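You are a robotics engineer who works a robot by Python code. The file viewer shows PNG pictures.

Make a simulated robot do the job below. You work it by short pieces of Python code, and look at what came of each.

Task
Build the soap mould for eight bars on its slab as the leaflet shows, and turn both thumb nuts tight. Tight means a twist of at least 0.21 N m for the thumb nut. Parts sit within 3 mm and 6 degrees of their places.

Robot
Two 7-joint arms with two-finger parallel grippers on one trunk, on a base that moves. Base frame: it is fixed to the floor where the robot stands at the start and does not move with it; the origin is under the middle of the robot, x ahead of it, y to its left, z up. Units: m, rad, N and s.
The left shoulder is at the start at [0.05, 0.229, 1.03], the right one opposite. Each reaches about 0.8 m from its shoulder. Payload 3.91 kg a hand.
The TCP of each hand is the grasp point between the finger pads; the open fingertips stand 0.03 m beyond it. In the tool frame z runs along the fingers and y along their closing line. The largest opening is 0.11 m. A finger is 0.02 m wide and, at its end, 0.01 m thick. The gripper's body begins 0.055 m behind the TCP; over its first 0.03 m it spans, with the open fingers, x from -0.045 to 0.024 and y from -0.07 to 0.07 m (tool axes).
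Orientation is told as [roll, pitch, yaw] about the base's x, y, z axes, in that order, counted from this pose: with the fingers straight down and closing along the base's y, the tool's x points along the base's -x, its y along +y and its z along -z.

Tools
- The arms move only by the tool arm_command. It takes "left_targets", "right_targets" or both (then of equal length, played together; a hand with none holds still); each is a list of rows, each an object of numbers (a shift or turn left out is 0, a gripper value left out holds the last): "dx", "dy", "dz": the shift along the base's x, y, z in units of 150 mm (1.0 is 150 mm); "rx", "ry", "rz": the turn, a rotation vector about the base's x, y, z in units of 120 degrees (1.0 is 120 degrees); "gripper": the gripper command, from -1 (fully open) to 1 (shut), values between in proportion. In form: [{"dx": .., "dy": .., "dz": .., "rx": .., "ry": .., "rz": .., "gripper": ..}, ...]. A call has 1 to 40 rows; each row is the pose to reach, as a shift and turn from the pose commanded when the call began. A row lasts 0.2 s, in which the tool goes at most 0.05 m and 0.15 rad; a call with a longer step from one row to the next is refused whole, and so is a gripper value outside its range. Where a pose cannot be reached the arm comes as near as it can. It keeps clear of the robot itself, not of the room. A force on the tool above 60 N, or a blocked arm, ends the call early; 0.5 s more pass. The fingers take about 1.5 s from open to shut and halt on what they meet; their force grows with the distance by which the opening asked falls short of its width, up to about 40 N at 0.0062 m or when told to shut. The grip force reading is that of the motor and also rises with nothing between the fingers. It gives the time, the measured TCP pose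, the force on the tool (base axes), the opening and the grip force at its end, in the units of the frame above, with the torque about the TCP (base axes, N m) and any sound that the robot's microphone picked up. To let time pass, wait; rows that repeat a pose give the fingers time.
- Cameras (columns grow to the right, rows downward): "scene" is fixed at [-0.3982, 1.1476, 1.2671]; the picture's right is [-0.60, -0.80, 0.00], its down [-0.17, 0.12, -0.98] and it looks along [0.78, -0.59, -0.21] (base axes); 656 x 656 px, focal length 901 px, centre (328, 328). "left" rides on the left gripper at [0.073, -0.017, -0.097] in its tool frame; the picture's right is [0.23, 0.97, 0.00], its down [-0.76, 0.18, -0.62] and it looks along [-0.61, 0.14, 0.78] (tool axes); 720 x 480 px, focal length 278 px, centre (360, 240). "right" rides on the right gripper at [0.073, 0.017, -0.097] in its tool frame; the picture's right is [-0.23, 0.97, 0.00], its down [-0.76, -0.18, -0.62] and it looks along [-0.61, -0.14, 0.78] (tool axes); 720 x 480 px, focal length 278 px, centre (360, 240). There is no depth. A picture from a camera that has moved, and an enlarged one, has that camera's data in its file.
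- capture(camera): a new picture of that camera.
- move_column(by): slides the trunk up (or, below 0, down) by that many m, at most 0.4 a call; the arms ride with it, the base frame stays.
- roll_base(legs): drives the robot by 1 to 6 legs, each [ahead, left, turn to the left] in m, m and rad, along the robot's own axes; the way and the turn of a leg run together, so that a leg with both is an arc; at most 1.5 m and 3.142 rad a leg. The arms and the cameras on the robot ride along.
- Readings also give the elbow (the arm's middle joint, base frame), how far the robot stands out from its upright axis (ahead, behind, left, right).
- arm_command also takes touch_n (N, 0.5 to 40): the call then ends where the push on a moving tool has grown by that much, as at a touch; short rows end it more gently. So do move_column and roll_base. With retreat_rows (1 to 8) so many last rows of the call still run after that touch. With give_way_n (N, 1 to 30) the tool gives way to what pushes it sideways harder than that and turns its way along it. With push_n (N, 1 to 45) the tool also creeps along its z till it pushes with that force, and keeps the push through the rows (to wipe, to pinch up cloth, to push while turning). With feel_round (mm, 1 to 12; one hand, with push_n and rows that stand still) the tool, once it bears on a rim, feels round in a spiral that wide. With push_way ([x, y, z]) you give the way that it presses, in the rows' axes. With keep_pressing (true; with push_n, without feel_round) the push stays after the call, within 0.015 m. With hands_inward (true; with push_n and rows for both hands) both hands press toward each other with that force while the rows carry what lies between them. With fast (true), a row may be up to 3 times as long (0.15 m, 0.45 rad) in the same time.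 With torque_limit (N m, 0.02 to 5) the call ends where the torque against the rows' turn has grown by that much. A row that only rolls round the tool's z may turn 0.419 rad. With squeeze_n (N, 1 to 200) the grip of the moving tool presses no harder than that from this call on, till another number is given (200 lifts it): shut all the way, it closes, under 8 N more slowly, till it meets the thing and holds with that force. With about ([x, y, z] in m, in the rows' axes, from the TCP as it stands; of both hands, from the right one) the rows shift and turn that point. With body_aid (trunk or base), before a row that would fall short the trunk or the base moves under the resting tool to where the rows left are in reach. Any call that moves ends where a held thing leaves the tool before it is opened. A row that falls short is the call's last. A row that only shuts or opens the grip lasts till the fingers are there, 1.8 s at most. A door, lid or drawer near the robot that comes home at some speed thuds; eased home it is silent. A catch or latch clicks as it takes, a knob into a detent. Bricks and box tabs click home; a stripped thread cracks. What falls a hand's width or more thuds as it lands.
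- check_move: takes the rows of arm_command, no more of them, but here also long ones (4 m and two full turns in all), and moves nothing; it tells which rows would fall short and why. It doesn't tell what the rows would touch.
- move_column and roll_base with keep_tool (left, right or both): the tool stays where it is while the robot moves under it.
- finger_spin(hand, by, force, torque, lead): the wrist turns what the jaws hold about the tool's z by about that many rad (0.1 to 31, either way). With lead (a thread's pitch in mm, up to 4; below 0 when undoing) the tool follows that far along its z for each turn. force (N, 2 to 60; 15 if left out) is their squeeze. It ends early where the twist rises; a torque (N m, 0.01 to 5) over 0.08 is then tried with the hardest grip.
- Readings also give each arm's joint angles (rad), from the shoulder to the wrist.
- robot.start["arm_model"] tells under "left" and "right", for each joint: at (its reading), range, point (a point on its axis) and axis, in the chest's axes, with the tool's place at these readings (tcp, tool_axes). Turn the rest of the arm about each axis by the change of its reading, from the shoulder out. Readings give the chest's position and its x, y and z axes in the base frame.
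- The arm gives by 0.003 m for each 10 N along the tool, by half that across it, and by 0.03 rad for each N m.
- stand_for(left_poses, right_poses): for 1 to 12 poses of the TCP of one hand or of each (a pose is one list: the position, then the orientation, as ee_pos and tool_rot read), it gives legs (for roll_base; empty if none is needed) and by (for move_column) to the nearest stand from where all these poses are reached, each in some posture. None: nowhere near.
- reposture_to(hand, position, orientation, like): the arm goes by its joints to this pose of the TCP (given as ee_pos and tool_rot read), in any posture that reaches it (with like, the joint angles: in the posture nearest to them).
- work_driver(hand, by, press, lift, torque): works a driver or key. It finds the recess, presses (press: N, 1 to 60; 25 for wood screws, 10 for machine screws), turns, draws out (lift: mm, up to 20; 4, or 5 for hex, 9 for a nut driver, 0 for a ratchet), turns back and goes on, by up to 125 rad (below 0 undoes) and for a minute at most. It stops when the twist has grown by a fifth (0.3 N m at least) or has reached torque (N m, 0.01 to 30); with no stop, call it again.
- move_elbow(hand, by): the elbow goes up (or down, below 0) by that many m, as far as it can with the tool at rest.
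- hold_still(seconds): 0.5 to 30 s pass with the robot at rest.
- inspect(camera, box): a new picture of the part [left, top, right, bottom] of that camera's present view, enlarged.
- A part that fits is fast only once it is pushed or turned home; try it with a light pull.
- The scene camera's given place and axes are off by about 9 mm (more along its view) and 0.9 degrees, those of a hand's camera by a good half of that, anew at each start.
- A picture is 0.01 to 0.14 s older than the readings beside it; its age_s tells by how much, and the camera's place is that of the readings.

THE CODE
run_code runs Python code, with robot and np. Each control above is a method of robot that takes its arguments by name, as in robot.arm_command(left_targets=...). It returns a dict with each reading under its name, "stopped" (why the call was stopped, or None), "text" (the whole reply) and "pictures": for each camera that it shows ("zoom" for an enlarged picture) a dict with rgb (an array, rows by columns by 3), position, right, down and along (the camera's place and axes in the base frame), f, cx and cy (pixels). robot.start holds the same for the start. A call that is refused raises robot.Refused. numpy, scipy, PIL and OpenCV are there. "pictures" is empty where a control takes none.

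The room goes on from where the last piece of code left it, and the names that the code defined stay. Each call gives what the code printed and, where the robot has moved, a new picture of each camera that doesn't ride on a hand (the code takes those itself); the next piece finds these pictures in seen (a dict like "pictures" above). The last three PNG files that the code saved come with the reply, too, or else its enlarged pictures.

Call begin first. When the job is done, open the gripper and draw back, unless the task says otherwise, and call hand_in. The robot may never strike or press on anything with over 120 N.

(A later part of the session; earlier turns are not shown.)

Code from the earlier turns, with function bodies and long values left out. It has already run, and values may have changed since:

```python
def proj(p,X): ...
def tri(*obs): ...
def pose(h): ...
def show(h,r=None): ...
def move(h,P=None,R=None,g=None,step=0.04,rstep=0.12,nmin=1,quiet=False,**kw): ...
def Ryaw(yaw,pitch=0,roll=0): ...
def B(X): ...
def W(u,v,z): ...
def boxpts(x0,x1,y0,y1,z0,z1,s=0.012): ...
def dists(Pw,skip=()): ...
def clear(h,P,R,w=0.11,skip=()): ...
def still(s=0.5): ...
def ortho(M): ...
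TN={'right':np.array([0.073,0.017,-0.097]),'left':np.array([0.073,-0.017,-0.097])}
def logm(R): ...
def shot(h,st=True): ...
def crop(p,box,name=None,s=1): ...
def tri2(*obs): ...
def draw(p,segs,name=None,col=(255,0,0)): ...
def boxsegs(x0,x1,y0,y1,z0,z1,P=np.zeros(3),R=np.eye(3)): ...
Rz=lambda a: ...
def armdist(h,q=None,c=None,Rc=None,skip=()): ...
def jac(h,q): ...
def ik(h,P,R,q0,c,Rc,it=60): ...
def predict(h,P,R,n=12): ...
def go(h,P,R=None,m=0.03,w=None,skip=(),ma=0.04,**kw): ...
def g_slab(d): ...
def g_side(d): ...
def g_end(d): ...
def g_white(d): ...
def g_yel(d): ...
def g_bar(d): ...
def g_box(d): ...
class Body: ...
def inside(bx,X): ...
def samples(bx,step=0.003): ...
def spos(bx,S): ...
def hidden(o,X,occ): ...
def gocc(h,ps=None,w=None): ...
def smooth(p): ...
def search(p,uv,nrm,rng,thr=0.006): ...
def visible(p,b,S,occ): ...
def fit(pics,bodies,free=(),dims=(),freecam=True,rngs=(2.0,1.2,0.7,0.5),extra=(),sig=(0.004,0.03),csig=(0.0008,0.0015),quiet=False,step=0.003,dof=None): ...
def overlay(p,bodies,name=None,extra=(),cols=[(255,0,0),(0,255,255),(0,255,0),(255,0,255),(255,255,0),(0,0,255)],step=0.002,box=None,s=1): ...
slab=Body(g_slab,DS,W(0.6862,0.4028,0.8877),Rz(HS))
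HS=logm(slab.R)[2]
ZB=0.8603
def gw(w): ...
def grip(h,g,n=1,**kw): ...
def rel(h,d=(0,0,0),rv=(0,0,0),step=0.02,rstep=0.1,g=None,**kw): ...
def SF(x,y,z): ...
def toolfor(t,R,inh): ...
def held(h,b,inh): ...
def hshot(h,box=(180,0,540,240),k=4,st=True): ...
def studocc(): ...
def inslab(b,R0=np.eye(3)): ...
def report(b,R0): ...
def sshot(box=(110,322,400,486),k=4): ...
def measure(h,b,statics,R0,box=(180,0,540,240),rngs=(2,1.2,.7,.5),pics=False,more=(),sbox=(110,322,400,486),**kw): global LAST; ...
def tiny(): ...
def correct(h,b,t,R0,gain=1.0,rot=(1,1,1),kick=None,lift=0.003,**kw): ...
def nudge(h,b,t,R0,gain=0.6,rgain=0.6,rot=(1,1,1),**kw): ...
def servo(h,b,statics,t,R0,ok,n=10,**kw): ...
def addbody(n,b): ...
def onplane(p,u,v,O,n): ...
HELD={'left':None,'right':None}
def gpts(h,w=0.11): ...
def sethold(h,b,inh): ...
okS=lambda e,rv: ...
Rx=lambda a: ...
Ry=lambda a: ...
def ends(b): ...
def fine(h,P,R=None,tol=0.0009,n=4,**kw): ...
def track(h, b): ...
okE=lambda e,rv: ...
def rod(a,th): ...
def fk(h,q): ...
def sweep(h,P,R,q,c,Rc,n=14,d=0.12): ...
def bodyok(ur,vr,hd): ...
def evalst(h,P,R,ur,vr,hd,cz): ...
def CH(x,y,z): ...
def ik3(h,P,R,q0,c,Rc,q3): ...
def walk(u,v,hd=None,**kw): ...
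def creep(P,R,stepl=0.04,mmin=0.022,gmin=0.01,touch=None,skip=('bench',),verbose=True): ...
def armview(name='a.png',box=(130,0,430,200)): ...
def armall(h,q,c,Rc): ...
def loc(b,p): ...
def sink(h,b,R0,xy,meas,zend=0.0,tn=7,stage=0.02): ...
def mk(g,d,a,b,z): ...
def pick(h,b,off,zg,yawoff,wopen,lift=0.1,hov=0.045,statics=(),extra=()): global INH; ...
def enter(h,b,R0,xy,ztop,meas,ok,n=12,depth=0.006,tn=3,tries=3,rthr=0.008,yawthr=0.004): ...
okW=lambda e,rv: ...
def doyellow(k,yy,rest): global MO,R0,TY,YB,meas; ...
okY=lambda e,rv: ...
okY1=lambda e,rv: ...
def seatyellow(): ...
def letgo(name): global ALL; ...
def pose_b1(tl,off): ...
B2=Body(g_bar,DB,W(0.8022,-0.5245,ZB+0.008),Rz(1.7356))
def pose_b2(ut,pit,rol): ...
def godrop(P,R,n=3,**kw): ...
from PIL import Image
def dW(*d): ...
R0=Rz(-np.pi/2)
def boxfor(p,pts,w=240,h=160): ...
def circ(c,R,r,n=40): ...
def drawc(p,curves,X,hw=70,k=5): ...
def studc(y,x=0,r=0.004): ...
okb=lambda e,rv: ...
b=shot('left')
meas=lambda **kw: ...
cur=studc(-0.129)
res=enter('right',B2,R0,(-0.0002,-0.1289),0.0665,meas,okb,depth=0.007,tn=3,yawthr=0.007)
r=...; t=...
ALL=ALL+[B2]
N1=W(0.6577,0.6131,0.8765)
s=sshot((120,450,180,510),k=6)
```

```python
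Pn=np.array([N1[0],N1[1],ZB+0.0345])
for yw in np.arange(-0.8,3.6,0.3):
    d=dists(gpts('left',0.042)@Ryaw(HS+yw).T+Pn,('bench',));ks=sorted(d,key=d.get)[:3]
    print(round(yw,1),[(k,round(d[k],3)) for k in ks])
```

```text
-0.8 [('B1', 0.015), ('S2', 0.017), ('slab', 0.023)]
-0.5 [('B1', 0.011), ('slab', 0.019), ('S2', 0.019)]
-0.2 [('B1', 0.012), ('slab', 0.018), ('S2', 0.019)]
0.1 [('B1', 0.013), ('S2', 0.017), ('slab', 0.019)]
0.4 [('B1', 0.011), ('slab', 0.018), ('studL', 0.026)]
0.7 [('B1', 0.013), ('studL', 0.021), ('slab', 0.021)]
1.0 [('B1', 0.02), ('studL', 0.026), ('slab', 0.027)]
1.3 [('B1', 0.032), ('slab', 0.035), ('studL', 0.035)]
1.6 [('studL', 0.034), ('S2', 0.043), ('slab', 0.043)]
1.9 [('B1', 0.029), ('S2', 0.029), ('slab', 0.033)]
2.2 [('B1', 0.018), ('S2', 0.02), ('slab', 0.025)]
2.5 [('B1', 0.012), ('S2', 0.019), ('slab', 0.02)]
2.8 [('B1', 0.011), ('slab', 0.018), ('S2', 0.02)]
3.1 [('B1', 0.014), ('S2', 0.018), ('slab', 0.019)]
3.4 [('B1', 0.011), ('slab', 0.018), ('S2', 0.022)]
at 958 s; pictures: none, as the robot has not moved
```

```python
from scipy.ndimage import map_coordinates,gaussian_filter
from scipy.optimize import least_squares
def pj(p,X):
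    d=np.asarray(X,float)-np.array(p['position']);z=d@np.array(p['along'])
    return np.stack([p['cx']+p['f']*(d@np.array(p['right']))/z,p['cy']+p['f']*(d@np.array(p['down']))/z],-1)
def ringfit(pics,C,rings,R=np.eye(3),freez=False,freer=False,rngs=(0.002,0.001,0.0006),quiet=False):
    # rings: list of (radius, dz, polarity(+1: brighter outside,0 any), which pics)
    C=np.array(C,float);rr=np.array([r[0] for r in rings])
    G=[gaussian_filter(np.log(p['rgb'].astype(float).mean(2)+8),1.0) for p in pics]
    ang=np.linspace(0,2*np.pi,72,endpoint=False);U=np.stack([np.cos(ang),np.sin(ang),0*ang],1)@R.T
    for rg in rngs:
        obs=[]
        for j,(r0,dz,pol,which) in enumerate(rings):
            for i in which:
                p=pics[i];ss=np.linspace(-rg,rg,41)
                X=C+R[:,2]*dz+U[:,None,:]*(rr[j]+ss)[None,:,None];uv=pj(p,X)
                val=map_coordinates(G[i],[uv[...,1]-0.5,uv[...,0]-0.5],order=1,mode='nearest')
                sc=np.linalg.norm(uv[:,-1]-uv[:,0],axis=1)/40
                g=np.gradient(val,axis=1)/sc[:,None];g=np.abs(g) if pol==0 else g*pol
                k=g.argmax(1);gm=g.max(1)
                ok=(k>1)&(k<39)&(gm>0.3*np.percentile(gm,70))&(gm>0.008)
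                for a_ in np.where(ok)[0]: obs.append((i,j,a_,uv[a_,k[a_]]))
        def res(x):
            Cn=C+np.array([x[0],x[1],x[2]*freez]);out=[]
            for i,j,a_,uv0 in obs:
                r_=rr[j]+x[3+j]*freer;X0=Cn+R[:,2]*rings[j][1];T=np.cross(R[:,2],U[a_])
                q=pj(pics[i],np.array([X0+U[a_]*r_,X0+U[a_]*r_+T*1e-4]));t=q[1]-q[0];t/=np.linalg.norm(t)
                out.append((uv0-q[0])@np.array([-t[1],t[0]]))
            return np.concatenate([out,x*100])
        s=least_squares(res,np.zeros(3+len(rings)),loss='cauchy',f_scale=1.0,x_scale=1e-3)
        C=C+np.array([s.x[0],s.x[1],s.x[2]*freez]);rr=rr+s.x[3:]*freer
    if not quiet: print('ring n',len(obs),'med',np.round(np.median(np.abs(s.fun)),2),'r',np.round(rr*1000,2))
    return C,rr
RN=Ryaw(HS+1.6)
go('left',Pn+[0,0,0.15],RN);still()
go('left',Pn+[0,0,0.04],RN,m=0.02,step=0.02,g=gw(0.042));still()
a=hshot('left',(240,0,480,240))
C,rr=ringfit([a],N1,[(0.004,0,1,[0]),(0.0137,0,0,[0])],freer=True,rngs=(0.003,0.0015,0.0008));print(B(C),rr)
Image.fromarray(drawc(a,[(circ(C,np.eye(3),r_),(255,0,0)) for r_ in rr]+[(circ(C-[0,0,0.012],np.eye(3),rr[1]),(0,255,0))],C,hw=170,k=2)).save('a.png')
Image.fromarray(drawc(s,[(circ(C,np.eye(3),r_),(255,0,0)) for r_ in rr]+[(circ(C-[0,0,0.012],np.eye(3),rr[1]),(0,255,0)),(circ(C-[0,0,0.016],np.eye(3),0.01),(0,255,255))],C,hw=100,k=3)).save('b.png')
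```

```text
left t=960.7 p [0.5448 0.7162 1.0438] rpy [-0.003  0.002  1.756] F [-1.0, -0.1, -0.3] T [-0.03, 0.01, 0.02] w 0.0494 gf 0.1 stop: None
   B [0.6581 0.6137 1.0438] arm (0.19, 'wrist', 'post') q [1.511, 1.031, -1.676, 2.058, -1.672, 1.442, -0.51]
left t=963.5 p [0.5442 0.7198 0.9321] rpy [ 0.004 -0.004  1.757] F [-0.2, 0.6, 1.5] T [-0.04, -0.04, -0.03] w 0.0417 gf 0.0 stop: None
   B [0.6581 0.6174 0.9321] arm (0.116, 'wrist', 'post') q [1.286, 0.96, -1.768, 1.916, -1.883, 1.234, -0.517]
Traceback (most recent call last):
  File "code52", line 7, in hshot
    a=shot(h,st);q=hires(h,a,list(box),k=k);q['vid']=h;q['occ']=[gocc('left'),gocc('right')];return q
  File "code28", line 5, in shot
    p=cap(h); q=fix(p,h,pose(h)); q['cam']=h; q['tool']=pose(h); return q
                ~~~^^^^^^^^^^^^^
  File "code25", line 4, in fix
    t,R=nominal(h,p,ps) if h!='scene' else (np.array(p['position'],float),ortho(camR(p)))
        ~~~~~~~^^^^^^^^
  File "code24", line 7, in nominal
    P,Rt=ps; t2=P+Rt@TN[h];R2_=Rt@RN[h]
                                  ~~^^^
IndexError: only integers, slices (`:`), ellipsis (`...`), numpy.newaxis (`None`) and integer or boolean arrays are valid indices
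at 965 s; pictures: scene
```

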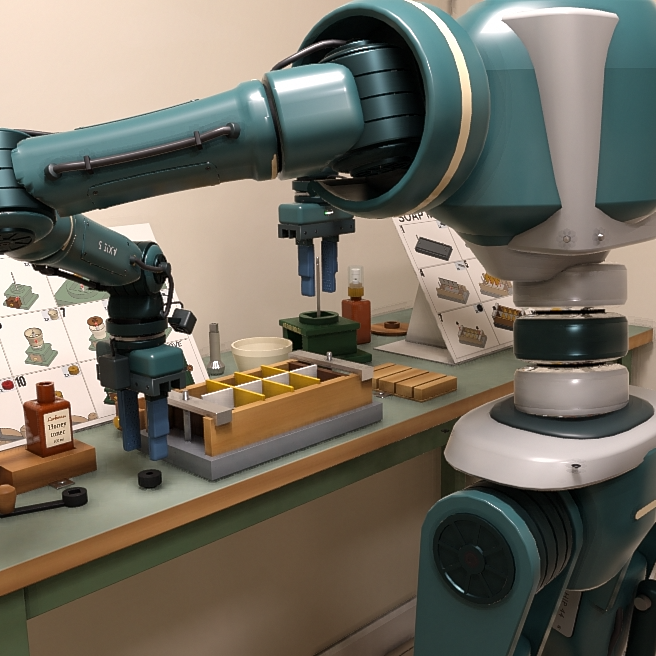

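```python
import linecache
RNUT=RN.copy()
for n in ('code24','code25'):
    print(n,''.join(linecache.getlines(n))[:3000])
print(TN, b.keys(), b.get('cam'), a.keys(), a.get('vid'))
```

```text
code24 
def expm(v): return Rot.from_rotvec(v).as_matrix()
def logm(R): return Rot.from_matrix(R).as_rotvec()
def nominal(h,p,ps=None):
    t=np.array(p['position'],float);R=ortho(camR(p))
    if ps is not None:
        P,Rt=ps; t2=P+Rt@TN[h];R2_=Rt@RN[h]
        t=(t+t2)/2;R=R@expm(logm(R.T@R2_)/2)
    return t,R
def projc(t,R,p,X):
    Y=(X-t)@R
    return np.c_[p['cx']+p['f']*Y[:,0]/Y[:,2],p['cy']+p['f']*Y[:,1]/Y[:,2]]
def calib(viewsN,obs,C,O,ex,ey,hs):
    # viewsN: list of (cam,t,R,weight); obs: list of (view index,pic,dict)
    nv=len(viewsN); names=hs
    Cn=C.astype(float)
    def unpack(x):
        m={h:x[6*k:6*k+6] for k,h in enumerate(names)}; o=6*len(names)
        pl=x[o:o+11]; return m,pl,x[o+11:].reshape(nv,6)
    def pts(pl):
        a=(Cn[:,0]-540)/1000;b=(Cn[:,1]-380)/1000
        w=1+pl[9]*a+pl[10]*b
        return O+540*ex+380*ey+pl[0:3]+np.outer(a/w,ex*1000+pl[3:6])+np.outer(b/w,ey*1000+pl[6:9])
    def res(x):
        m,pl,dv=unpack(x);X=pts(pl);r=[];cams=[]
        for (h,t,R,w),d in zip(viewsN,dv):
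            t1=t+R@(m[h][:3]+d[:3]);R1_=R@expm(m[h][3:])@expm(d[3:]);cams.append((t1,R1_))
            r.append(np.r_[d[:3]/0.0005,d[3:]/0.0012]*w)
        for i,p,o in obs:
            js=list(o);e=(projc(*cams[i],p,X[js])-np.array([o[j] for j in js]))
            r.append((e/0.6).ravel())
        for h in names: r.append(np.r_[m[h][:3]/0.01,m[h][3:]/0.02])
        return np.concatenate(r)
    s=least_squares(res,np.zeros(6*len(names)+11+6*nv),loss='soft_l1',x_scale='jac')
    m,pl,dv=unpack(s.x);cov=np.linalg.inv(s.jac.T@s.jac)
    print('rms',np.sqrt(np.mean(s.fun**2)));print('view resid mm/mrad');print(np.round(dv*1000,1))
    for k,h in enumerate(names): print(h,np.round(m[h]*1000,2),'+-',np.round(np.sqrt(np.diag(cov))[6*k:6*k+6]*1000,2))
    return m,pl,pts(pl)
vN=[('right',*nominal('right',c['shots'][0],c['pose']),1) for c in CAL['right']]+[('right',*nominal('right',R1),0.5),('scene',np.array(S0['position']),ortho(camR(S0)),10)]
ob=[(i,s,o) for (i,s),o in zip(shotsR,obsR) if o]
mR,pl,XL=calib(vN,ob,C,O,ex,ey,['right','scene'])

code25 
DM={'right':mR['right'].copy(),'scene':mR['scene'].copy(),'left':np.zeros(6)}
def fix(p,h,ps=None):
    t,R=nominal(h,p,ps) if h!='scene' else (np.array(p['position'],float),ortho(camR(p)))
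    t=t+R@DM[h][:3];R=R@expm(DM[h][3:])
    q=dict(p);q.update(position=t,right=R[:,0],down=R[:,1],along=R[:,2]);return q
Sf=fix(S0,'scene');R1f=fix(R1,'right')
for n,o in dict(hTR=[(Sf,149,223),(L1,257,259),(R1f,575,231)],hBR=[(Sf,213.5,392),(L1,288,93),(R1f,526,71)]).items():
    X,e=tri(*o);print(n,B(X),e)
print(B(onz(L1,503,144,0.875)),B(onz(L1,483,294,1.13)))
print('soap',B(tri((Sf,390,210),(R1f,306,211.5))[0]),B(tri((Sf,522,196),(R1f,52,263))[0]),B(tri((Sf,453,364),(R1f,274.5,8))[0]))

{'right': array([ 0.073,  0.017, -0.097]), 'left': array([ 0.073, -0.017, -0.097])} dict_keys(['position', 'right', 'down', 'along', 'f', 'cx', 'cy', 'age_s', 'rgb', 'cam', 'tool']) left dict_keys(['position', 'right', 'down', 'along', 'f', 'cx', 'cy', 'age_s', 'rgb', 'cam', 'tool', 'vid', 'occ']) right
at 965 s; pictures: none, as the robot has not moved
```

```python
import re
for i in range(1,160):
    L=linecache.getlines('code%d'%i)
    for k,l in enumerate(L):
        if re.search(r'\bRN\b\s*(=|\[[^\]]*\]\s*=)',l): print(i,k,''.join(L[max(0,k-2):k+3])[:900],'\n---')
# globals that my helpers rely on
import types
used=set()
for n,f in list(globals().items()):
    if isinstance(f,types.FunctionType) and f.__code__.co_filename.startswith('code'):
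        def names(c):
            s=set(c.co_names)
            for k in c.co_consts:
                if isinstance(k,types.CodeType): s|=names(k)
            return s
        used|=names(f.__code__)
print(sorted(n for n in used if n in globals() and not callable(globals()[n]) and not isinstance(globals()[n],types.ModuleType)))
```

```text
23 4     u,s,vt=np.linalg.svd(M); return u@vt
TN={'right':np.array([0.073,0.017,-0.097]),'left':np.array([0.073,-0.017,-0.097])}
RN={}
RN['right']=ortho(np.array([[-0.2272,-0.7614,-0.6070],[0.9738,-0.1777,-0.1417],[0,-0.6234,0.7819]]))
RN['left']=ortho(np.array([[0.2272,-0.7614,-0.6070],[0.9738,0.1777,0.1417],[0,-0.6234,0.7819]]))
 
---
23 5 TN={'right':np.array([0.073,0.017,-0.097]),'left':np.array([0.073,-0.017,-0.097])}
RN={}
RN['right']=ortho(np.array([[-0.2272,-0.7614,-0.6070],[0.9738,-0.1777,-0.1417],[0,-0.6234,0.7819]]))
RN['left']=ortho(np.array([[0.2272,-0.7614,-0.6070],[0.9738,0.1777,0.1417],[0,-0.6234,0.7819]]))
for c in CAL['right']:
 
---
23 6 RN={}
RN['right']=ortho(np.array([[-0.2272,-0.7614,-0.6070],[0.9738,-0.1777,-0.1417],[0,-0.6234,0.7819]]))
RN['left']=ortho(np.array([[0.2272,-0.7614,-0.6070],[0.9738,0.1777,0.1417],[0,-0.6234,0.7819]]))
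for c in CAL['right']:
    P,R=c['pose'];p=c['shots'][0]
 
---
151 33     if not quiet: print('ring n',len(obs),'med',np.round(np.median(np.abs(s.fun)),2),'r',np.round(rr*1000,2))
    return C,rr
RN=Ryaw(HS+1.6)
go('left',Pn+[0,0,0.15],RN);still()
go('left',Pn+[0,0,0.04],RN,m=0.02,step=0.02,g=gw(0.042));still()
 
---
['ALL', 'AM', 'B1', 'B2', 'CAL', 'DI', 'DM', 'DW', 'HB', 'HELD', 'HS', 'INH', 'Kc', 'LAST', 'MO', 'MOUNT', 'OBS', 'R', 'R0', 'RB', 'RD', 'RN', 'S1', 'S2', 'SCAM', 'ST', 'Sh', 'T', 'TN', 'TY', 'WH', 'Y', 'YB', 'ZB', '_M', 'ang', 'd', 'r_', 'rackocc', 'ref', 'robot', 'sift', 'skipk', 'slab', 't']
at 965 s; pictures: none, as the robot has not moved
```

```python
RN={}
RN['right']=ortho(np.array([[-0.2272,-0.7614,-0.6070],[0.9738,-0.1777,-0.1417],[0,-0.6234,0.7819]]))
RN['left']=ortho(np.array([[0.2272,-0.7614,-0.6070],[0.9738,0.1777,0.1417],[0,-0.6234,0.7819]]))
a=hshot('left',(240,0,480,240))
C,rr=ringfit([a],N1,[(0.004,0,1,[0]),(0.0137,0,0,[0])],freer=True,rngs=(0.003,0.0015,0.0008));print(B(C),rr)
Image.fromarray(drawc(a,[(circ(C,np.eye(3),r_),(255,0,0)) for r_ in rr]+[(circ(C-[0,0,0.012],np.eye(3),rr[1]),(0,255,0))],C,hw=170,k=2)).save('a.png')
Image.fromarray(drawc(s,[(circ(C,np.eye(3),r_),(255,0,0)) for r_ in rr]+[(circ(C-[0,0,0.012],np.eye(3),rr[1]),(0,255,0)),(circ(C-[0,0,0.016],np.eye(3),0.01),(0,255,255))],C,hw=100,k=3)).save('b.png')
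overlay(a,ALL,'c.png',s=0.7,extra=studocc())
```

```text
ring n 124 med 0.25 r [ 4.25 13.59]
[0.6579 0.6128 0.8765] [0.0042 0.0136]
at 965 s; pictures: scene, a.png, b.png, c.png
```

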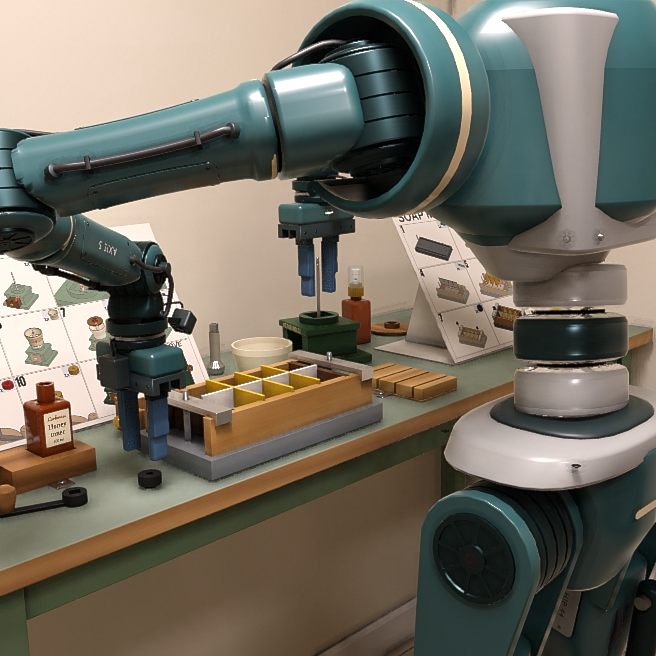

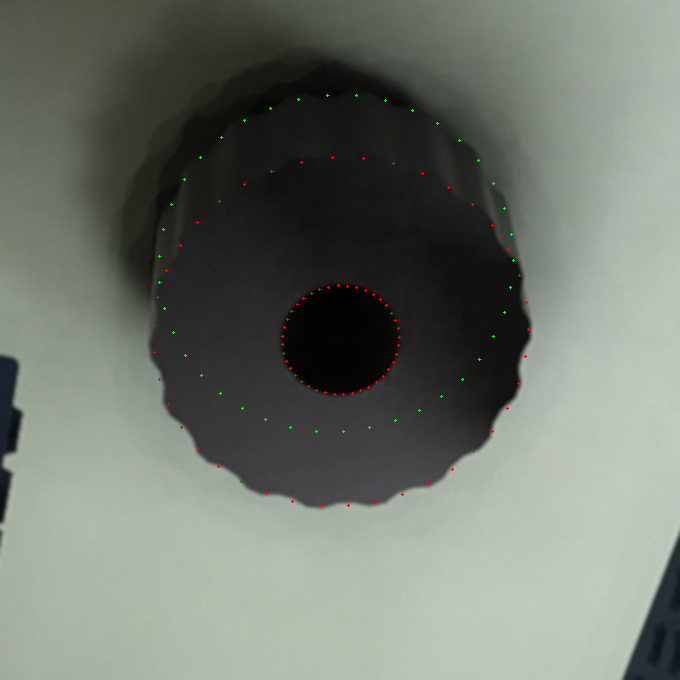

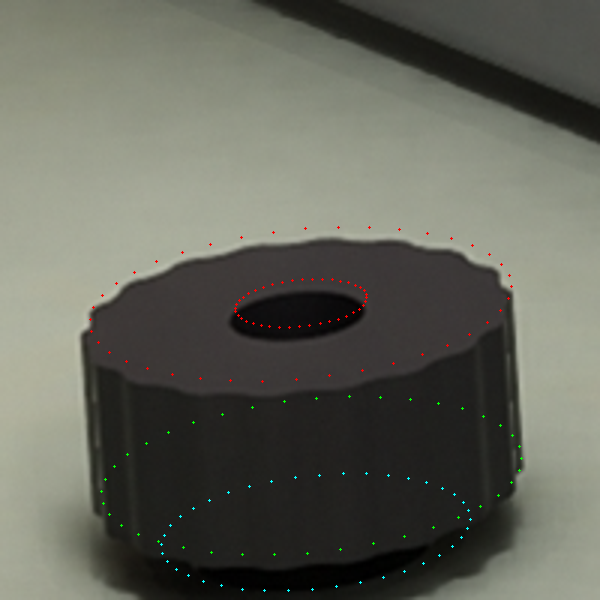

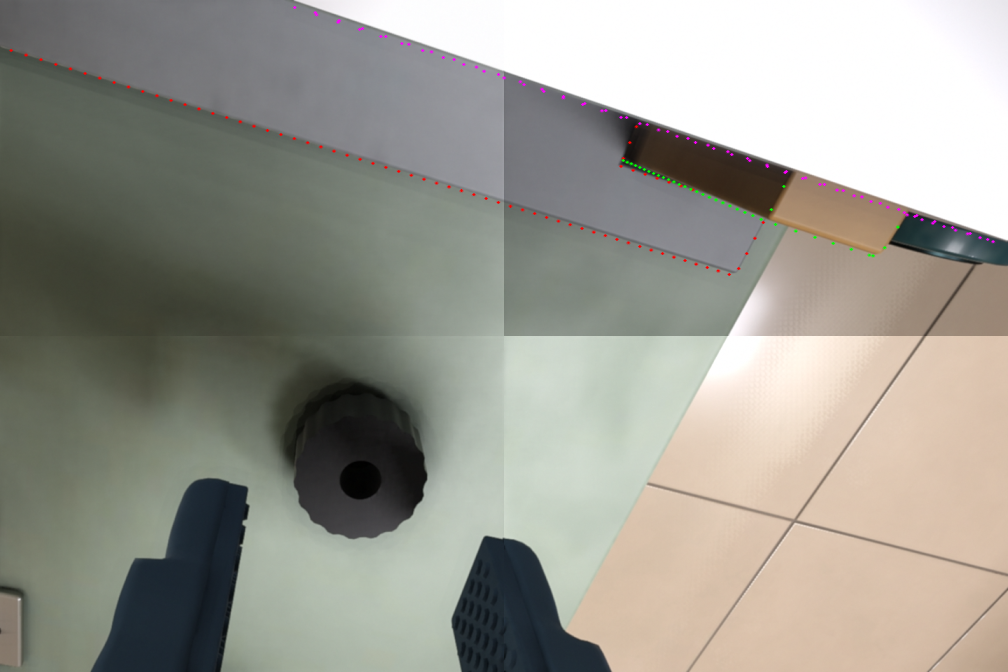

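```python
NR=[(0.00425,0,1,[0]),(0.0136,0,0,[0])]
C,rr=ringfit([a,s],C,[(0.00425,0,1,[0,1]),(0.0136,0,0,[0,1])],freer=True,freez=True,rngs=(0.003,0.0015,0.0008));print(B(C),rr,C[2]-ZB)
ZN=C[2]
def nutpick(h,C,RNUT,zg=0.0345):
    Pn=np.array([C[0],C[1],ZB+zg])
    fine(h,Pn+[0,0,0.03],RNUT,tol=0.0015,n=3)
    r=move(h,Pn,RNUT,step=0.006,touch_n=3)
    if r['stopped']: return None
    for k in range(5):
        still();a=hshot(h,(240,60,480,300))
        C,_=ringfit([a],C,NR,rngs=(0.002,0.001,0.0006),quiet=True)
        P,R=pose(h);e=R.T@(C-P);rv=logm(RNUT@R.T);print('nut in tool',np.round(e*1000,2),'tilt',np.round(rv*1000,1))
        if abs(e[0])<0.0005 and abs(e[1])<0.0008 and abs(P[2]-Pn[2])<0.001 and np.abs(rv[:2]).max()<0.007: break
        d=np.array([C[0]-P[0],C[1]-P[1],Pn[2]-P[2]])*0.7
        rel(h,d,rv*0.6*(np.abs(rv[:2]).max()>0.006),quiet=True,touch_n=3)
    return C,a
C,a=nutpick('left',C,RNUT)
Image.fromarray(a['rgb']).resize((720,720)).save('a.png')
```

```text
ring n 264 med 0.28 r [ 4.28 13.69]
[0.6578 0.6131 0.8757] [0.0043 0.0137] 0.015387962549435641
fine left [ 0.3 -0.5  1.1] mm
left t=969.7 p [0.5435 0.7169 0.8948] rpy [-0.002  0.004  1.756] F [-0.8, -0.9, 0.9] T [0.01, 0.0, -0.02] w 0.0417 gf 0.0 stop: None
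nut in tool [ 1.82 -1.24 19.42] tilt [ 3.6  2.7 -2.7]
nut in tool [ 0.45 -0.43 18.11] tilt [-1.8 -1.3  3.3]
at 973 s; pictures: scene, a.png
```

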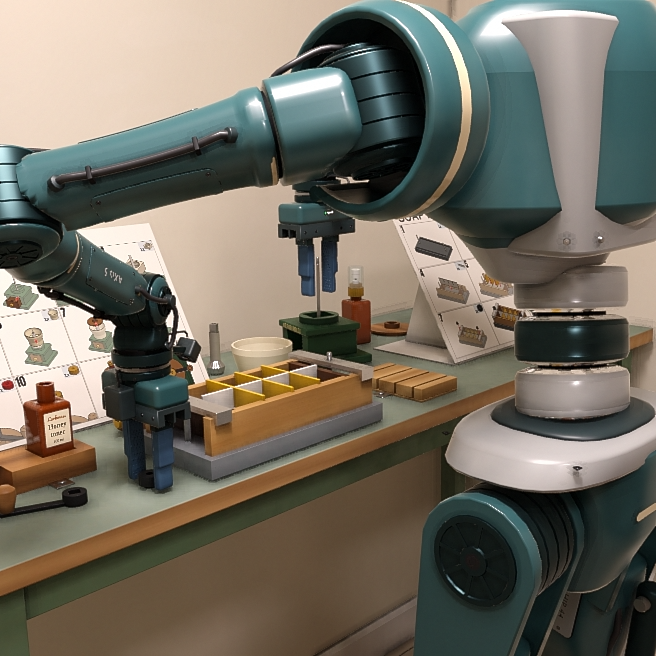

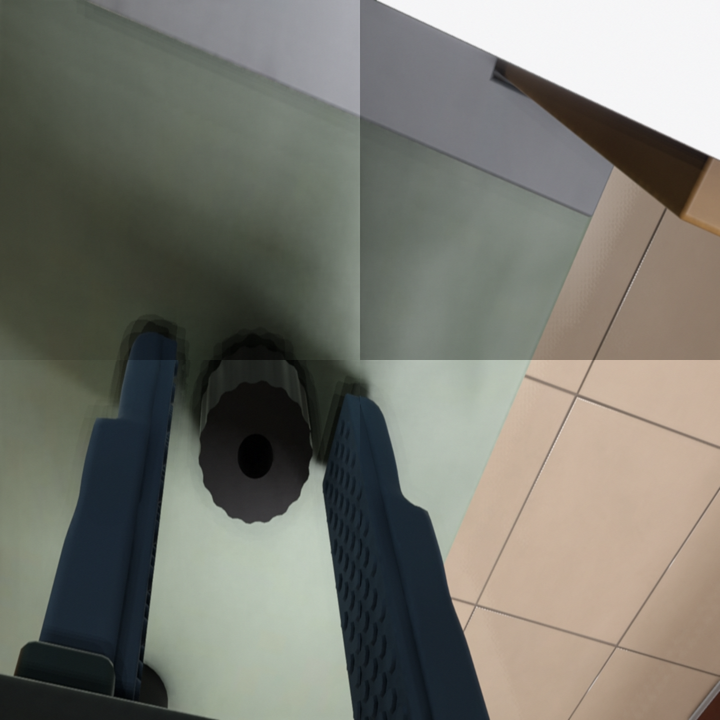

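```python
grip('left',1,n=2);still();show('left')
a=hshot('left',(240,60,480,300));C,_=ringfit([a],C,NR);P,R=pose('left');NT=R.T@(C-P);print('nut in tool',NT*1000)
r=rel('left',[0,0,0.03],step=0.005,touch_n=10);still()
rel('left',[0,0,0.11],step=0.02);still()
a=hshot('left',(240,60,480,300));P,R=pose('left');C,_=ringfit([a],P+R@NT,NR,R=R@np.diag([1,-1,-1]));print('nut in tool',R.T@(C-P)*1000)
Image.fromarray(drawc(a,[(circ(C,np.eye(3),r_),(255,0,0)) for r_ in (0.00425,0.0136)],C,hw=200,k=2)).save('a.png')
Ps=SF(0,0.129,0.055+0.0335)
w=[]
for yw in np.arange(0,6.28,0.2):
    d=dists(gpts('left',0.038)@Ryaw(yw).T+Ps,('B1','studL'));k=min(d,key=d.get);w.append((round(d[k],3),k))
print(sorted(w)[:8])
print({k:round(v,3) for k,v in dists(np.vstack([gpts('left',0.038)@Ryaw(yw).T+Ps for yw in np.arange(0,6.28,0.2)]),()).items() if v<0.1})
```

```text
left t=973.5 p [0.5443 0.7148 0.8937] rpy [ 0.001 -0.002  1.75 ] F [0.4, -0.9, -1.0] T [0.02, 0.0, 0.02] w 0.0268 gf 40.2 stop: None
left t=974.1 p [0.5443 0.7148 0.8937] rpy [ 0.001 -0.002  1.75 ] F [-0.6, 0.8, 0.0] T [0.03, -0.01, 0.0] w 0.0268 gf 40.3 stop: None
ring n 135 med 0.37 r [ 4.25 13.6 ]
nut in tool [ 0.4927 -0.5971 18.0105]
left t=976.2 p [0.5453 0.7146 0.9227] rpy [ 0.001 -0.002  1.75 ] F [-0.3, -0.4, 0.4] T [-0.01, 0.0, 0.01] w 0.0268 gf 40.1 stop: None
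left t=978.4 p [0.5451 0.7147 1.0346] rpy [ 0.001 -0.002  1.75 ] F [0.3, 0.5, -0.7] T [0.01, -0.02, 0.02] w 0.0268 gf 40.2 stop: None
ring n 117 med 0.43 r [ 4.25 13.6 ]
nut in tool [ 0.4327 -0.2155 18.011 ]
[(0.006, 'WH'), (0.006, 'WH'), (0.006, 'WH'), (0.006, 'WH'), (0.006, 'WH'), (0.006, 'WH'), (0.006, 'WH'), (0.006, 'WH')]
{'bench': 0.085, 'slab': 0.058, 'studL': 0.013, 'S1': 0.027, 'S2': 0.027, 'holder': 0.098, 'post': 0.094, 'drawer': 0.085, 'E1': 0.011, 'WH': 0.006, 'Y1': 0.096, 'Y0': 0.046, 'B1': 0.003}
at 979 s; pictures: scene, a.png
```

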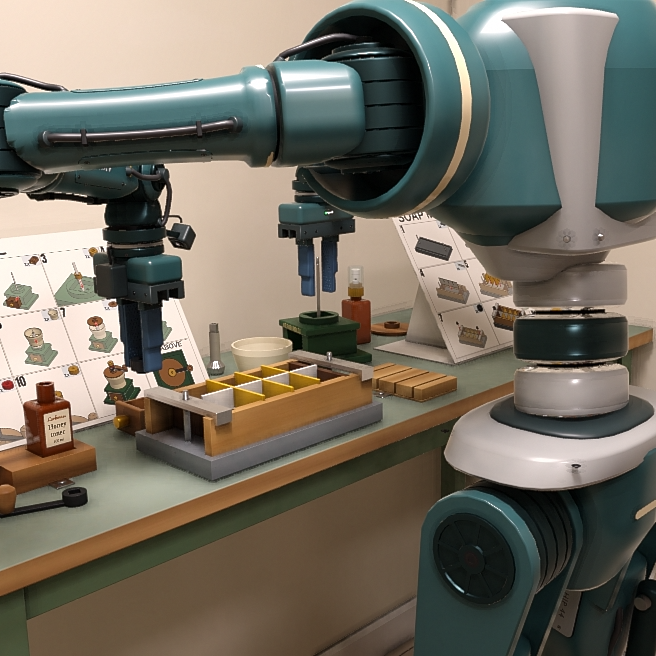

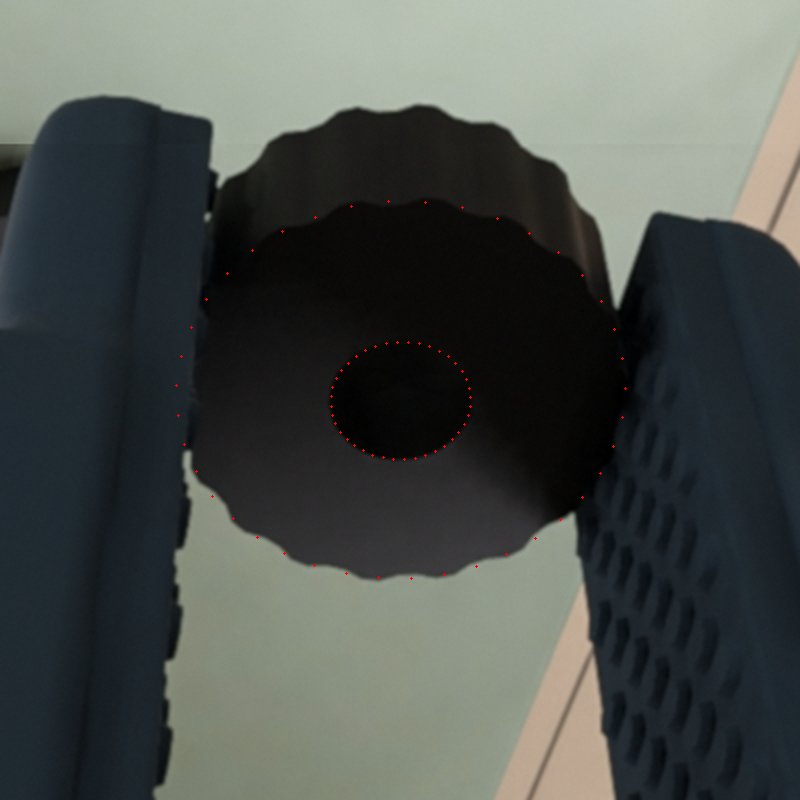

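```python
NT=np.array([0.00045,0,0.018]);HN=0.0154
HELD['left']=boxpts(-.014,.014,-.014,.014,0.018,0.0334,0.007)
go('left',SF(0,0.129,0.17),Ryaw(HS+3.0));still()
RNUT=Ryaw(HS+1.5*np.pi)
go('left',SF(0,0.129,0.15),RNUT);still()
go('left',SF(0,0.129,0.0663+0.010+0.0334),RNUT,m=0.004,step=0.01);still()
go('right',SF(0.025,-0.045,0.15),Ryaw(HS+0.85,-0.35),g=1);still()
def nutmeas(h,o,y,pics=False,quiet=False):
    global LAST,NC
    still();P,R=pose(h);C0=P+R@NT
    a=hshot(h,(180,40,540,280),st=False);b_=shot(o,False)
    u,v=proj(b_,SF(0,y,0.06));x0=int(np.clip(u-200,0,360)) if o=='right' else int(np.clip(u-160,0,360));y0=int(np.clip(v-140,0,240))
    b_=hshot(o,(x0,y0,x0+360,y0+240),st=False);s_=sshot((110,322,400,486))
    LAST=[s_,a,b_]
    occ=studocc()+[(np.array([[[-.014,-.014,0],[.014,.014,.0154]]]),C0,R,0.002)]
    t0=np.array(a['position']);Rc0=np.stack([a['right'],a['down'],a['along']],1)
    fit(LAST,ALL,free=[],extra=occ,rngs=(2,1.2,.7,.5),quiet=True)
    t1=np.array(a['position']);Rc1=np.stack([a['right'],a['down'],a['along']],1)
    dR=Rc1@Rc0.T;C1=t1+dR@(C0-t0);Rn=dR@R@np.diag([1,-1,-1])
    C2,_=ringfit([a,b_],C1,[(0.00425,0,1,[0]),(0.0136,0,0,[0,1])],R=Rn,freez=True,quiet=True,rngs=(0.0012,0.0007))
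    f=lambda C: slab.R.T@(C-Rn[:,2]*HN-slab.t)-[0,y,0]
    ax=slab.R.T@Rn[:,2];NC=C2
    print('nut bottom (mm): read',np.round(f(C0)*1000,2),'cam',np.round(f(C1)*1000,2),'seen',np.round(f(C2)*1000,2),'lean',np.round(ax[:2]*1000,1))
    if pics:
        cur=[(circ(C2,Rn,r_),(255,0,0)) for r_ in (0.00425,0.0136)]+[(circ(C2-Rn[:,2]*0.012,Rn,0.0136),(0,255,0)),(circ(C2-Rn[:,2]*HN,Rn,0.01),(0,255,255)),(circ(SF(0,y,0.0663),slab.R,0.003),(255,255,0)),(circ(SF(0,y,0.055),slab.R,0.004),(255,255,0))]
        for p,n,hw,k in zip(LAST,'abc',(80,200,120),(4,2,3)): Image.fromarray(drawc(p,cur,C2-[0,0,0.012],hw=hw,k=k)).save(n+'.png')
    return f(C2),ax
e,ax=nutmeas('left','right',0.129,pics=True)
```

```text
left t=982.1 p [0.589  0.6416 1.0576] rpy [-0.001 -0.001 -3.129] F [0.2, 0.3, 0.0] T [-0.03, -0.01, 0.01] w 0.0267 gf 40.2 stop: None
   B [0.6891 0.5327 1.0576] arm (0.21, 'fore', 'post') q [1.511, 0.745, -1.606, 1.909, -1.637, 1.515, 1.021]
left t=986.7 p [0.5906 0.6417 1.0413] rpy [ 0.002  0.003 -1.421] F [-0.8, -0.1, -0.2] T [0.0, 0.0, 0.0] w 0.0267 gf 40.2 stop: None
   B [0.6907 0.5325 1.0413] arm (0.197, 'fore', 'post') q [1.421, 0.744, -1.555, 1.895, -1.705, 1.524, 2.719]
left t=988.7 p [0.5869 0.6404 0.9986] rpy [ 0.     0.    -1.413] F [0.3, 0.9, 1.2] T [0.02, 0.02, 0.0] w 0.0267 gf 40.0 stop: None
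   B [0.6868 0.5319 0.9986] arm (0.173, 'fore', 'post') q [1.368, 0.733, -1.621, 1.874, -1.772, 1.44, 2.733]
right t=991.9 p [0.6398 0.4714 1.0369] rpy [ 0.001 -0.35   1.004] F [-0.2, 1.0, -0.3] T [0.03, 0.0, 0.03] w 0.0 gf 30.8 stop: None
   B [0.7103 0.3564 1.0369] arm (0.213, 'fore', 'studR') q [1.187, 0.466, -1.337, 1.855, 1.096, -1.405, 0.482]
nut bottom (mm): read [-1.93  0.58 77.44] cam [-1.84  1.37 76.73] seen [-1.76  0.32 76.93] lean [0.2 1.2]
at 993 s; pictures: scene, a.png, b.png, c.png
```

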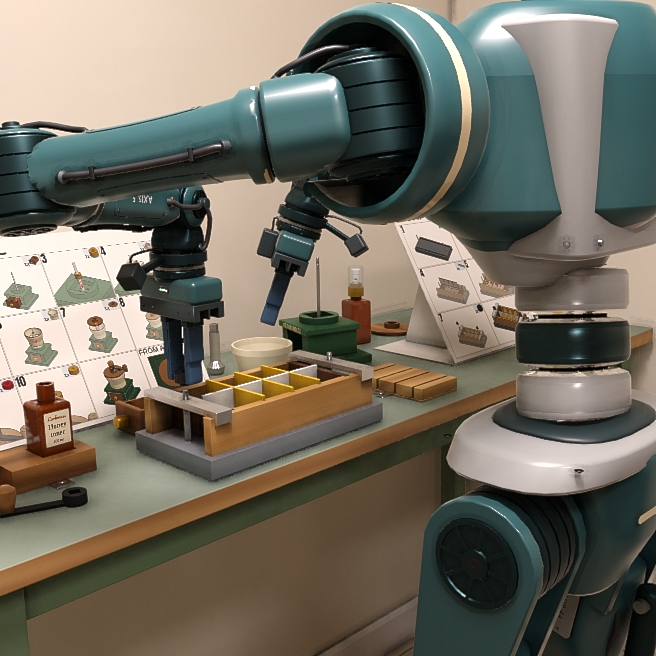

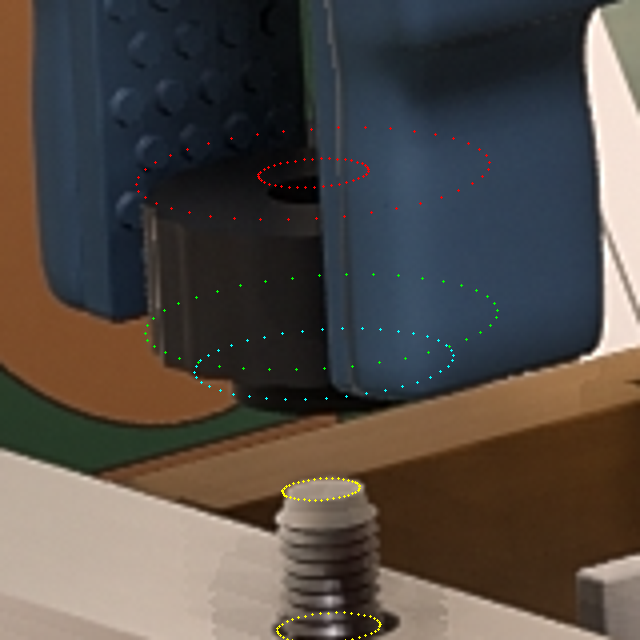

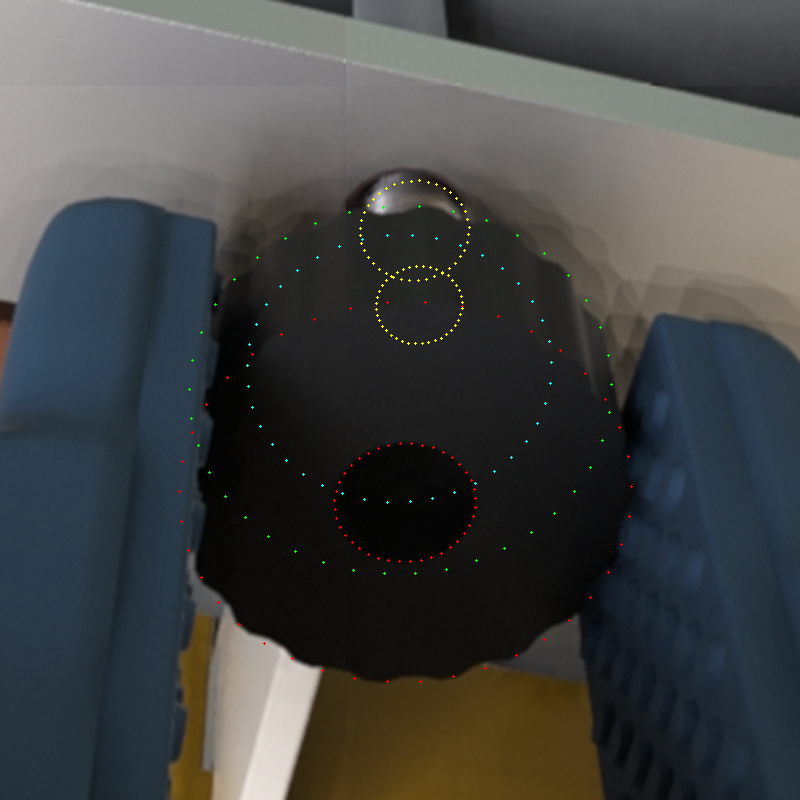

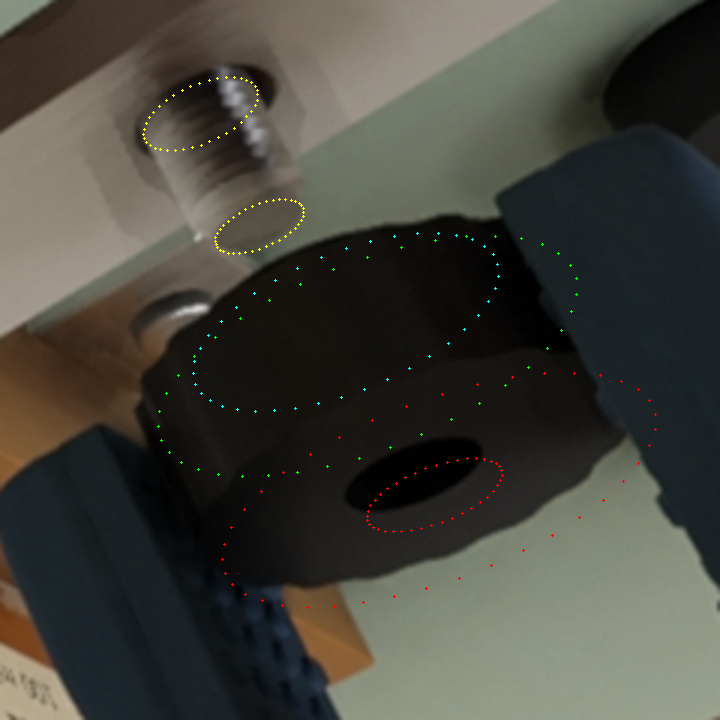

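```python
def nutmeas(h,o,y,pics=False,quiet=False):
    global LAST,NC,NT
    still();P,R=pose(h);C0=P+R@NT
    a=hshot(h,(180,40,540,280),st=False);b_=shot(o,False)
    u,v=proj(b_,SF(0,y,0.06));x0=int(np.clip(u-200,0,360)) if o=='right' else int(np.clip(u-160,0,360));y0=int(np.clip(v-140,0,240))
    b_=hshot(o,(x0,y0,x0+360,y0+240),st=False);s_=sshot((110,322,400,486))
    LAST=[s_,a,b_]
    occ=studocc()+[(np.array([[[-.014,-.014,0],[.014,.014,.0154]]]),C0,R,0.002)]
    t0=np.array(a['position']);Rc0=np.stack([a['right'],a['down'],a['along']],1)
    fit(LAST,ALL,free=[],extra=occ,rngs=(2,1.2,.7,.5),quiet=True)
    t1=np.array(a['position']);Rc1=np.stack([a['right'],a['down'],a['along']],1)
    dR=Rc1@Rc0.T;C1=t1+dR@(C0-t0);Rn=dR@R@np.diag([1,-1,-1])
    uv=[]
    for p in (a,b_):
        best=None
        G=gaussian_filter(np.log(p['rgb'].astype(float).mean(2)+8),1.0)
        U=np.array(circ(np.zeros(3),Rn,1.0,36))
        for dx in np.arange(-.004,.0041,.0004):
            for dy in np.arange(-.004,.0041,.0004):
                c=C1+Rn@[dx,dy,0];qi=pj(p,c+U*0.0035);qo=pj(p,c+U*0.005)
                sc=np.mean(np.clip(map_coordinates(G,[qo[:,1]-.5,qo[:,0]-.5],order=1)-map_coordinates(G,[qi[:,1]-.5,qi[:,0]-.5],order=1),-1,0.25))
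                if best is None or sc>best[0]: best=(sc,c)
        c,_=ringfit([p],best[1],[(0.00425,0,1,[0])],R=Rn,quiet=True,rngs=(0.001,0.0006));uv.append((p,*proj(p,c)))
    C2,er=tri(*uv)
    f=lambda C: slab.R.T@(C-Rn[:,2]*HN-slab.t)-[0,y,0]
    ax=slab.R.T@Rn[:,2];NC=C2
    print('nut bottom (mm): read',np.round(f(C0)*1000,2),'cam',np.round(f(C1)*1000,2),'seen',np.round(f(C2)*1000,2),er,'lean',np.round(ax[:2]*1000,1))
    if pics:
        cur=[(circ(C2,Rn,r_),(255,0,0)) for r_ in (0.00425,0.0136)]+[(circ(C2-Rn[:,2]*0.012,Rn,0.0136),(0,255,0)),(circ(C2-Rn[:,2]*HN,Rn,0.01),(0,255,255)),(circ(SF(0,y,0.0663),slab.R,0.003),(255,255,0)),(circ(SF(0,y,0.055),slab.R,0.004),(255,255,0))]
        for p,n,hw,k in zip(LAST,'abc',(80,200,120),(4,2,3)): Image.fromarray(drawc(p,cur,C2-[0,0,0.012],hw=hw,k=k)).save(n+'.png')
    return f(C2),ax
e,ax=nutmeas('left','right',0.129,pics=True)
```

```text
nut bottom (mm): read [-1.93  0.59 77.44] cam [-1.84  1.35 76.72] seen [-1.48 -0.74 75.31] [0.0, 0.0] lean [0.3 1.1]
at 993 s; pictures: scene, a.png, b.png, c.png
```

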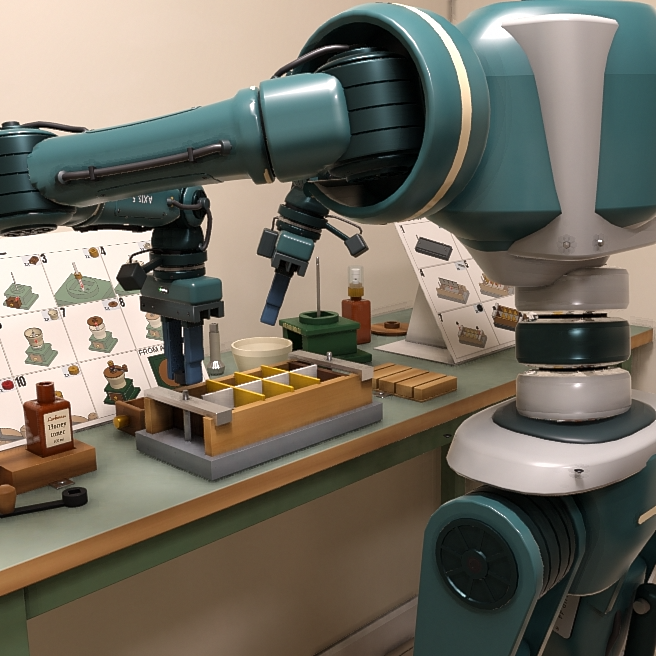

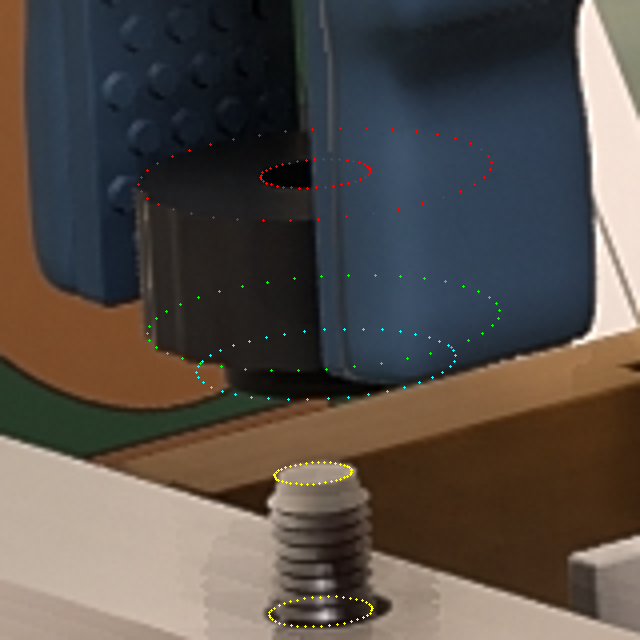

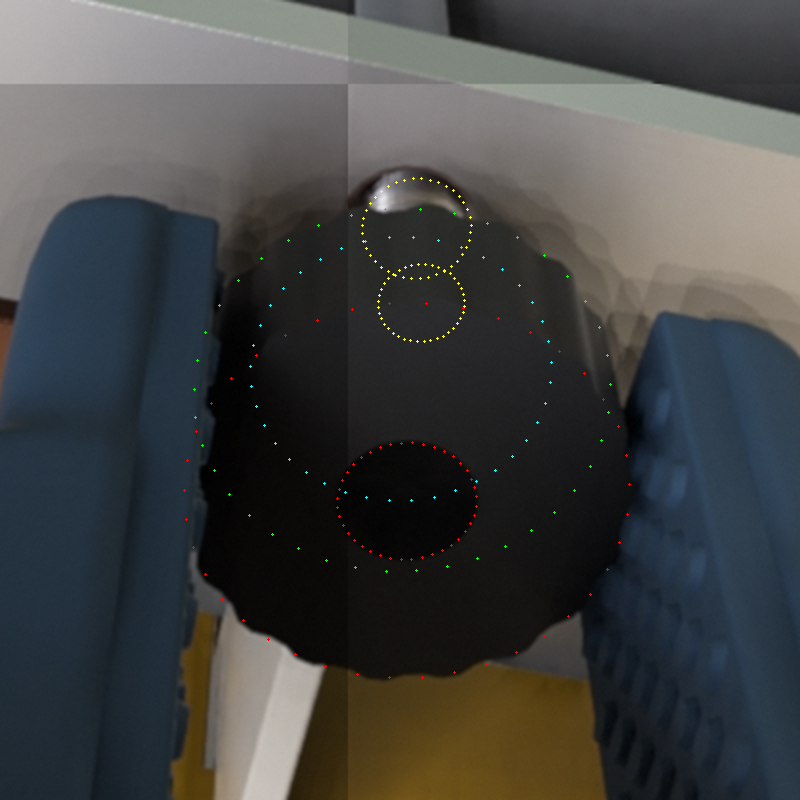

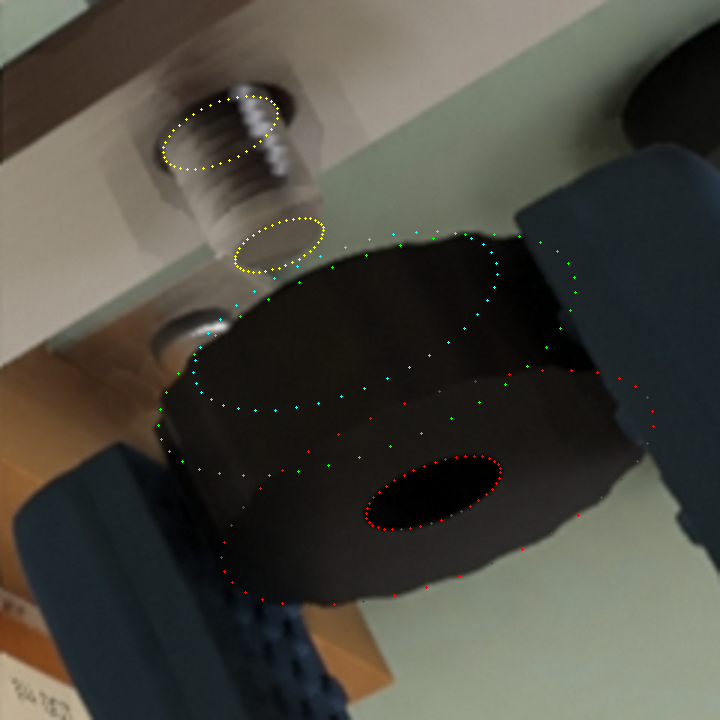

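```python
def nutalign(h,o,y,e,ax,y0=0.0,zt=0.0685,n=8):
    for i in range(n):
        d=np.array([0,y0,zt])-e
        if abs(d[0])<0.0004 and abs(d[1])<0.0004 and abs(d[2])<0.0012 and np.abs(ax[:2]).max()<0.009: return e,ax
        rv=np.array([ax[1],-ax[0],0])*0.5*(np.abs(ax[:2]).max()>0.007)
        rel(h,slab.R@d*(0.9 if np.linalg.norm(d)>0.004 else 0.65),slab.R@rv,step=0.003,quiet=True,touch_n=3)
        e,ax=nutmeas(h,o,y)
    print('not lined up');return e,ax
e,ax=nutalign('left','right',0.129,e,ax,y0=-0.0001)
if np.abs(e[:2]).max()<0.0007:
    r=rel('left',[0,0,-0.008],step=0.0005,touch_n=3);still();show('left')
    e,ax=nutmeas('left','right',0.129,pics=True)
```

```text
nut bottom (mm): read [-0.21  1.23 69.64] cam [-0.52  1.56 70.04] seen [-0.41  0.19 69.23] [0.0, 0.0] lean [0.4 1.5]
nut bottom (mm): read [ 0.79  0.57 69.64] cam [ 0.36  1.26 70.11] seen [ 0.33 -0.53 69.21] [0.0001, 0.0001] lean [0.6 1.3]
nut bottom (mm): read [-0.44  1.07 68.34] cam [-0.59  1.42 68.73] seen [-0.45  0.21 68.14] [0.0, 0.0] lean [0.2 0.9]
nut bottom (mm): read [-0.44  1.07 68.34] cam [-0.58  1.46 68.75] seen [-0.36  0.21 68.16] [0.0, 0.0] lean [0.2 0.9]
left t=1001.6 p [0.5888 0.6404 0.9835] rpy [ 0.002  0.002 -1.413] F [0.4, 0.3, 0.3] T [-0.01, -0.04, 0.01] w 0.0267 gf 39.5 stop: stopped in row 16 (left hand): the force on the tool changed by as much as was asked; the commanded pose now lies on the row's line, as far along as the tool got
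left t=1002.1 p [0.5888 0.6405 0.9835] rpy [-0.001  0.    -1.412] F [1.4, 1.6, 0.7] T [0.13, -0.12, -0.03] w 0.0267 gf 39.9 stop: None
nut bottom (mm): read [ 0.02  0.29 62.54] cam [ 0.02  1.24 61.87] seen [-0.08 -0.26 60.67] [0.0, 0.0] lean [0.8 0.6]
at 1003 s; pictures: scene, a.png, b.png, c.png
```

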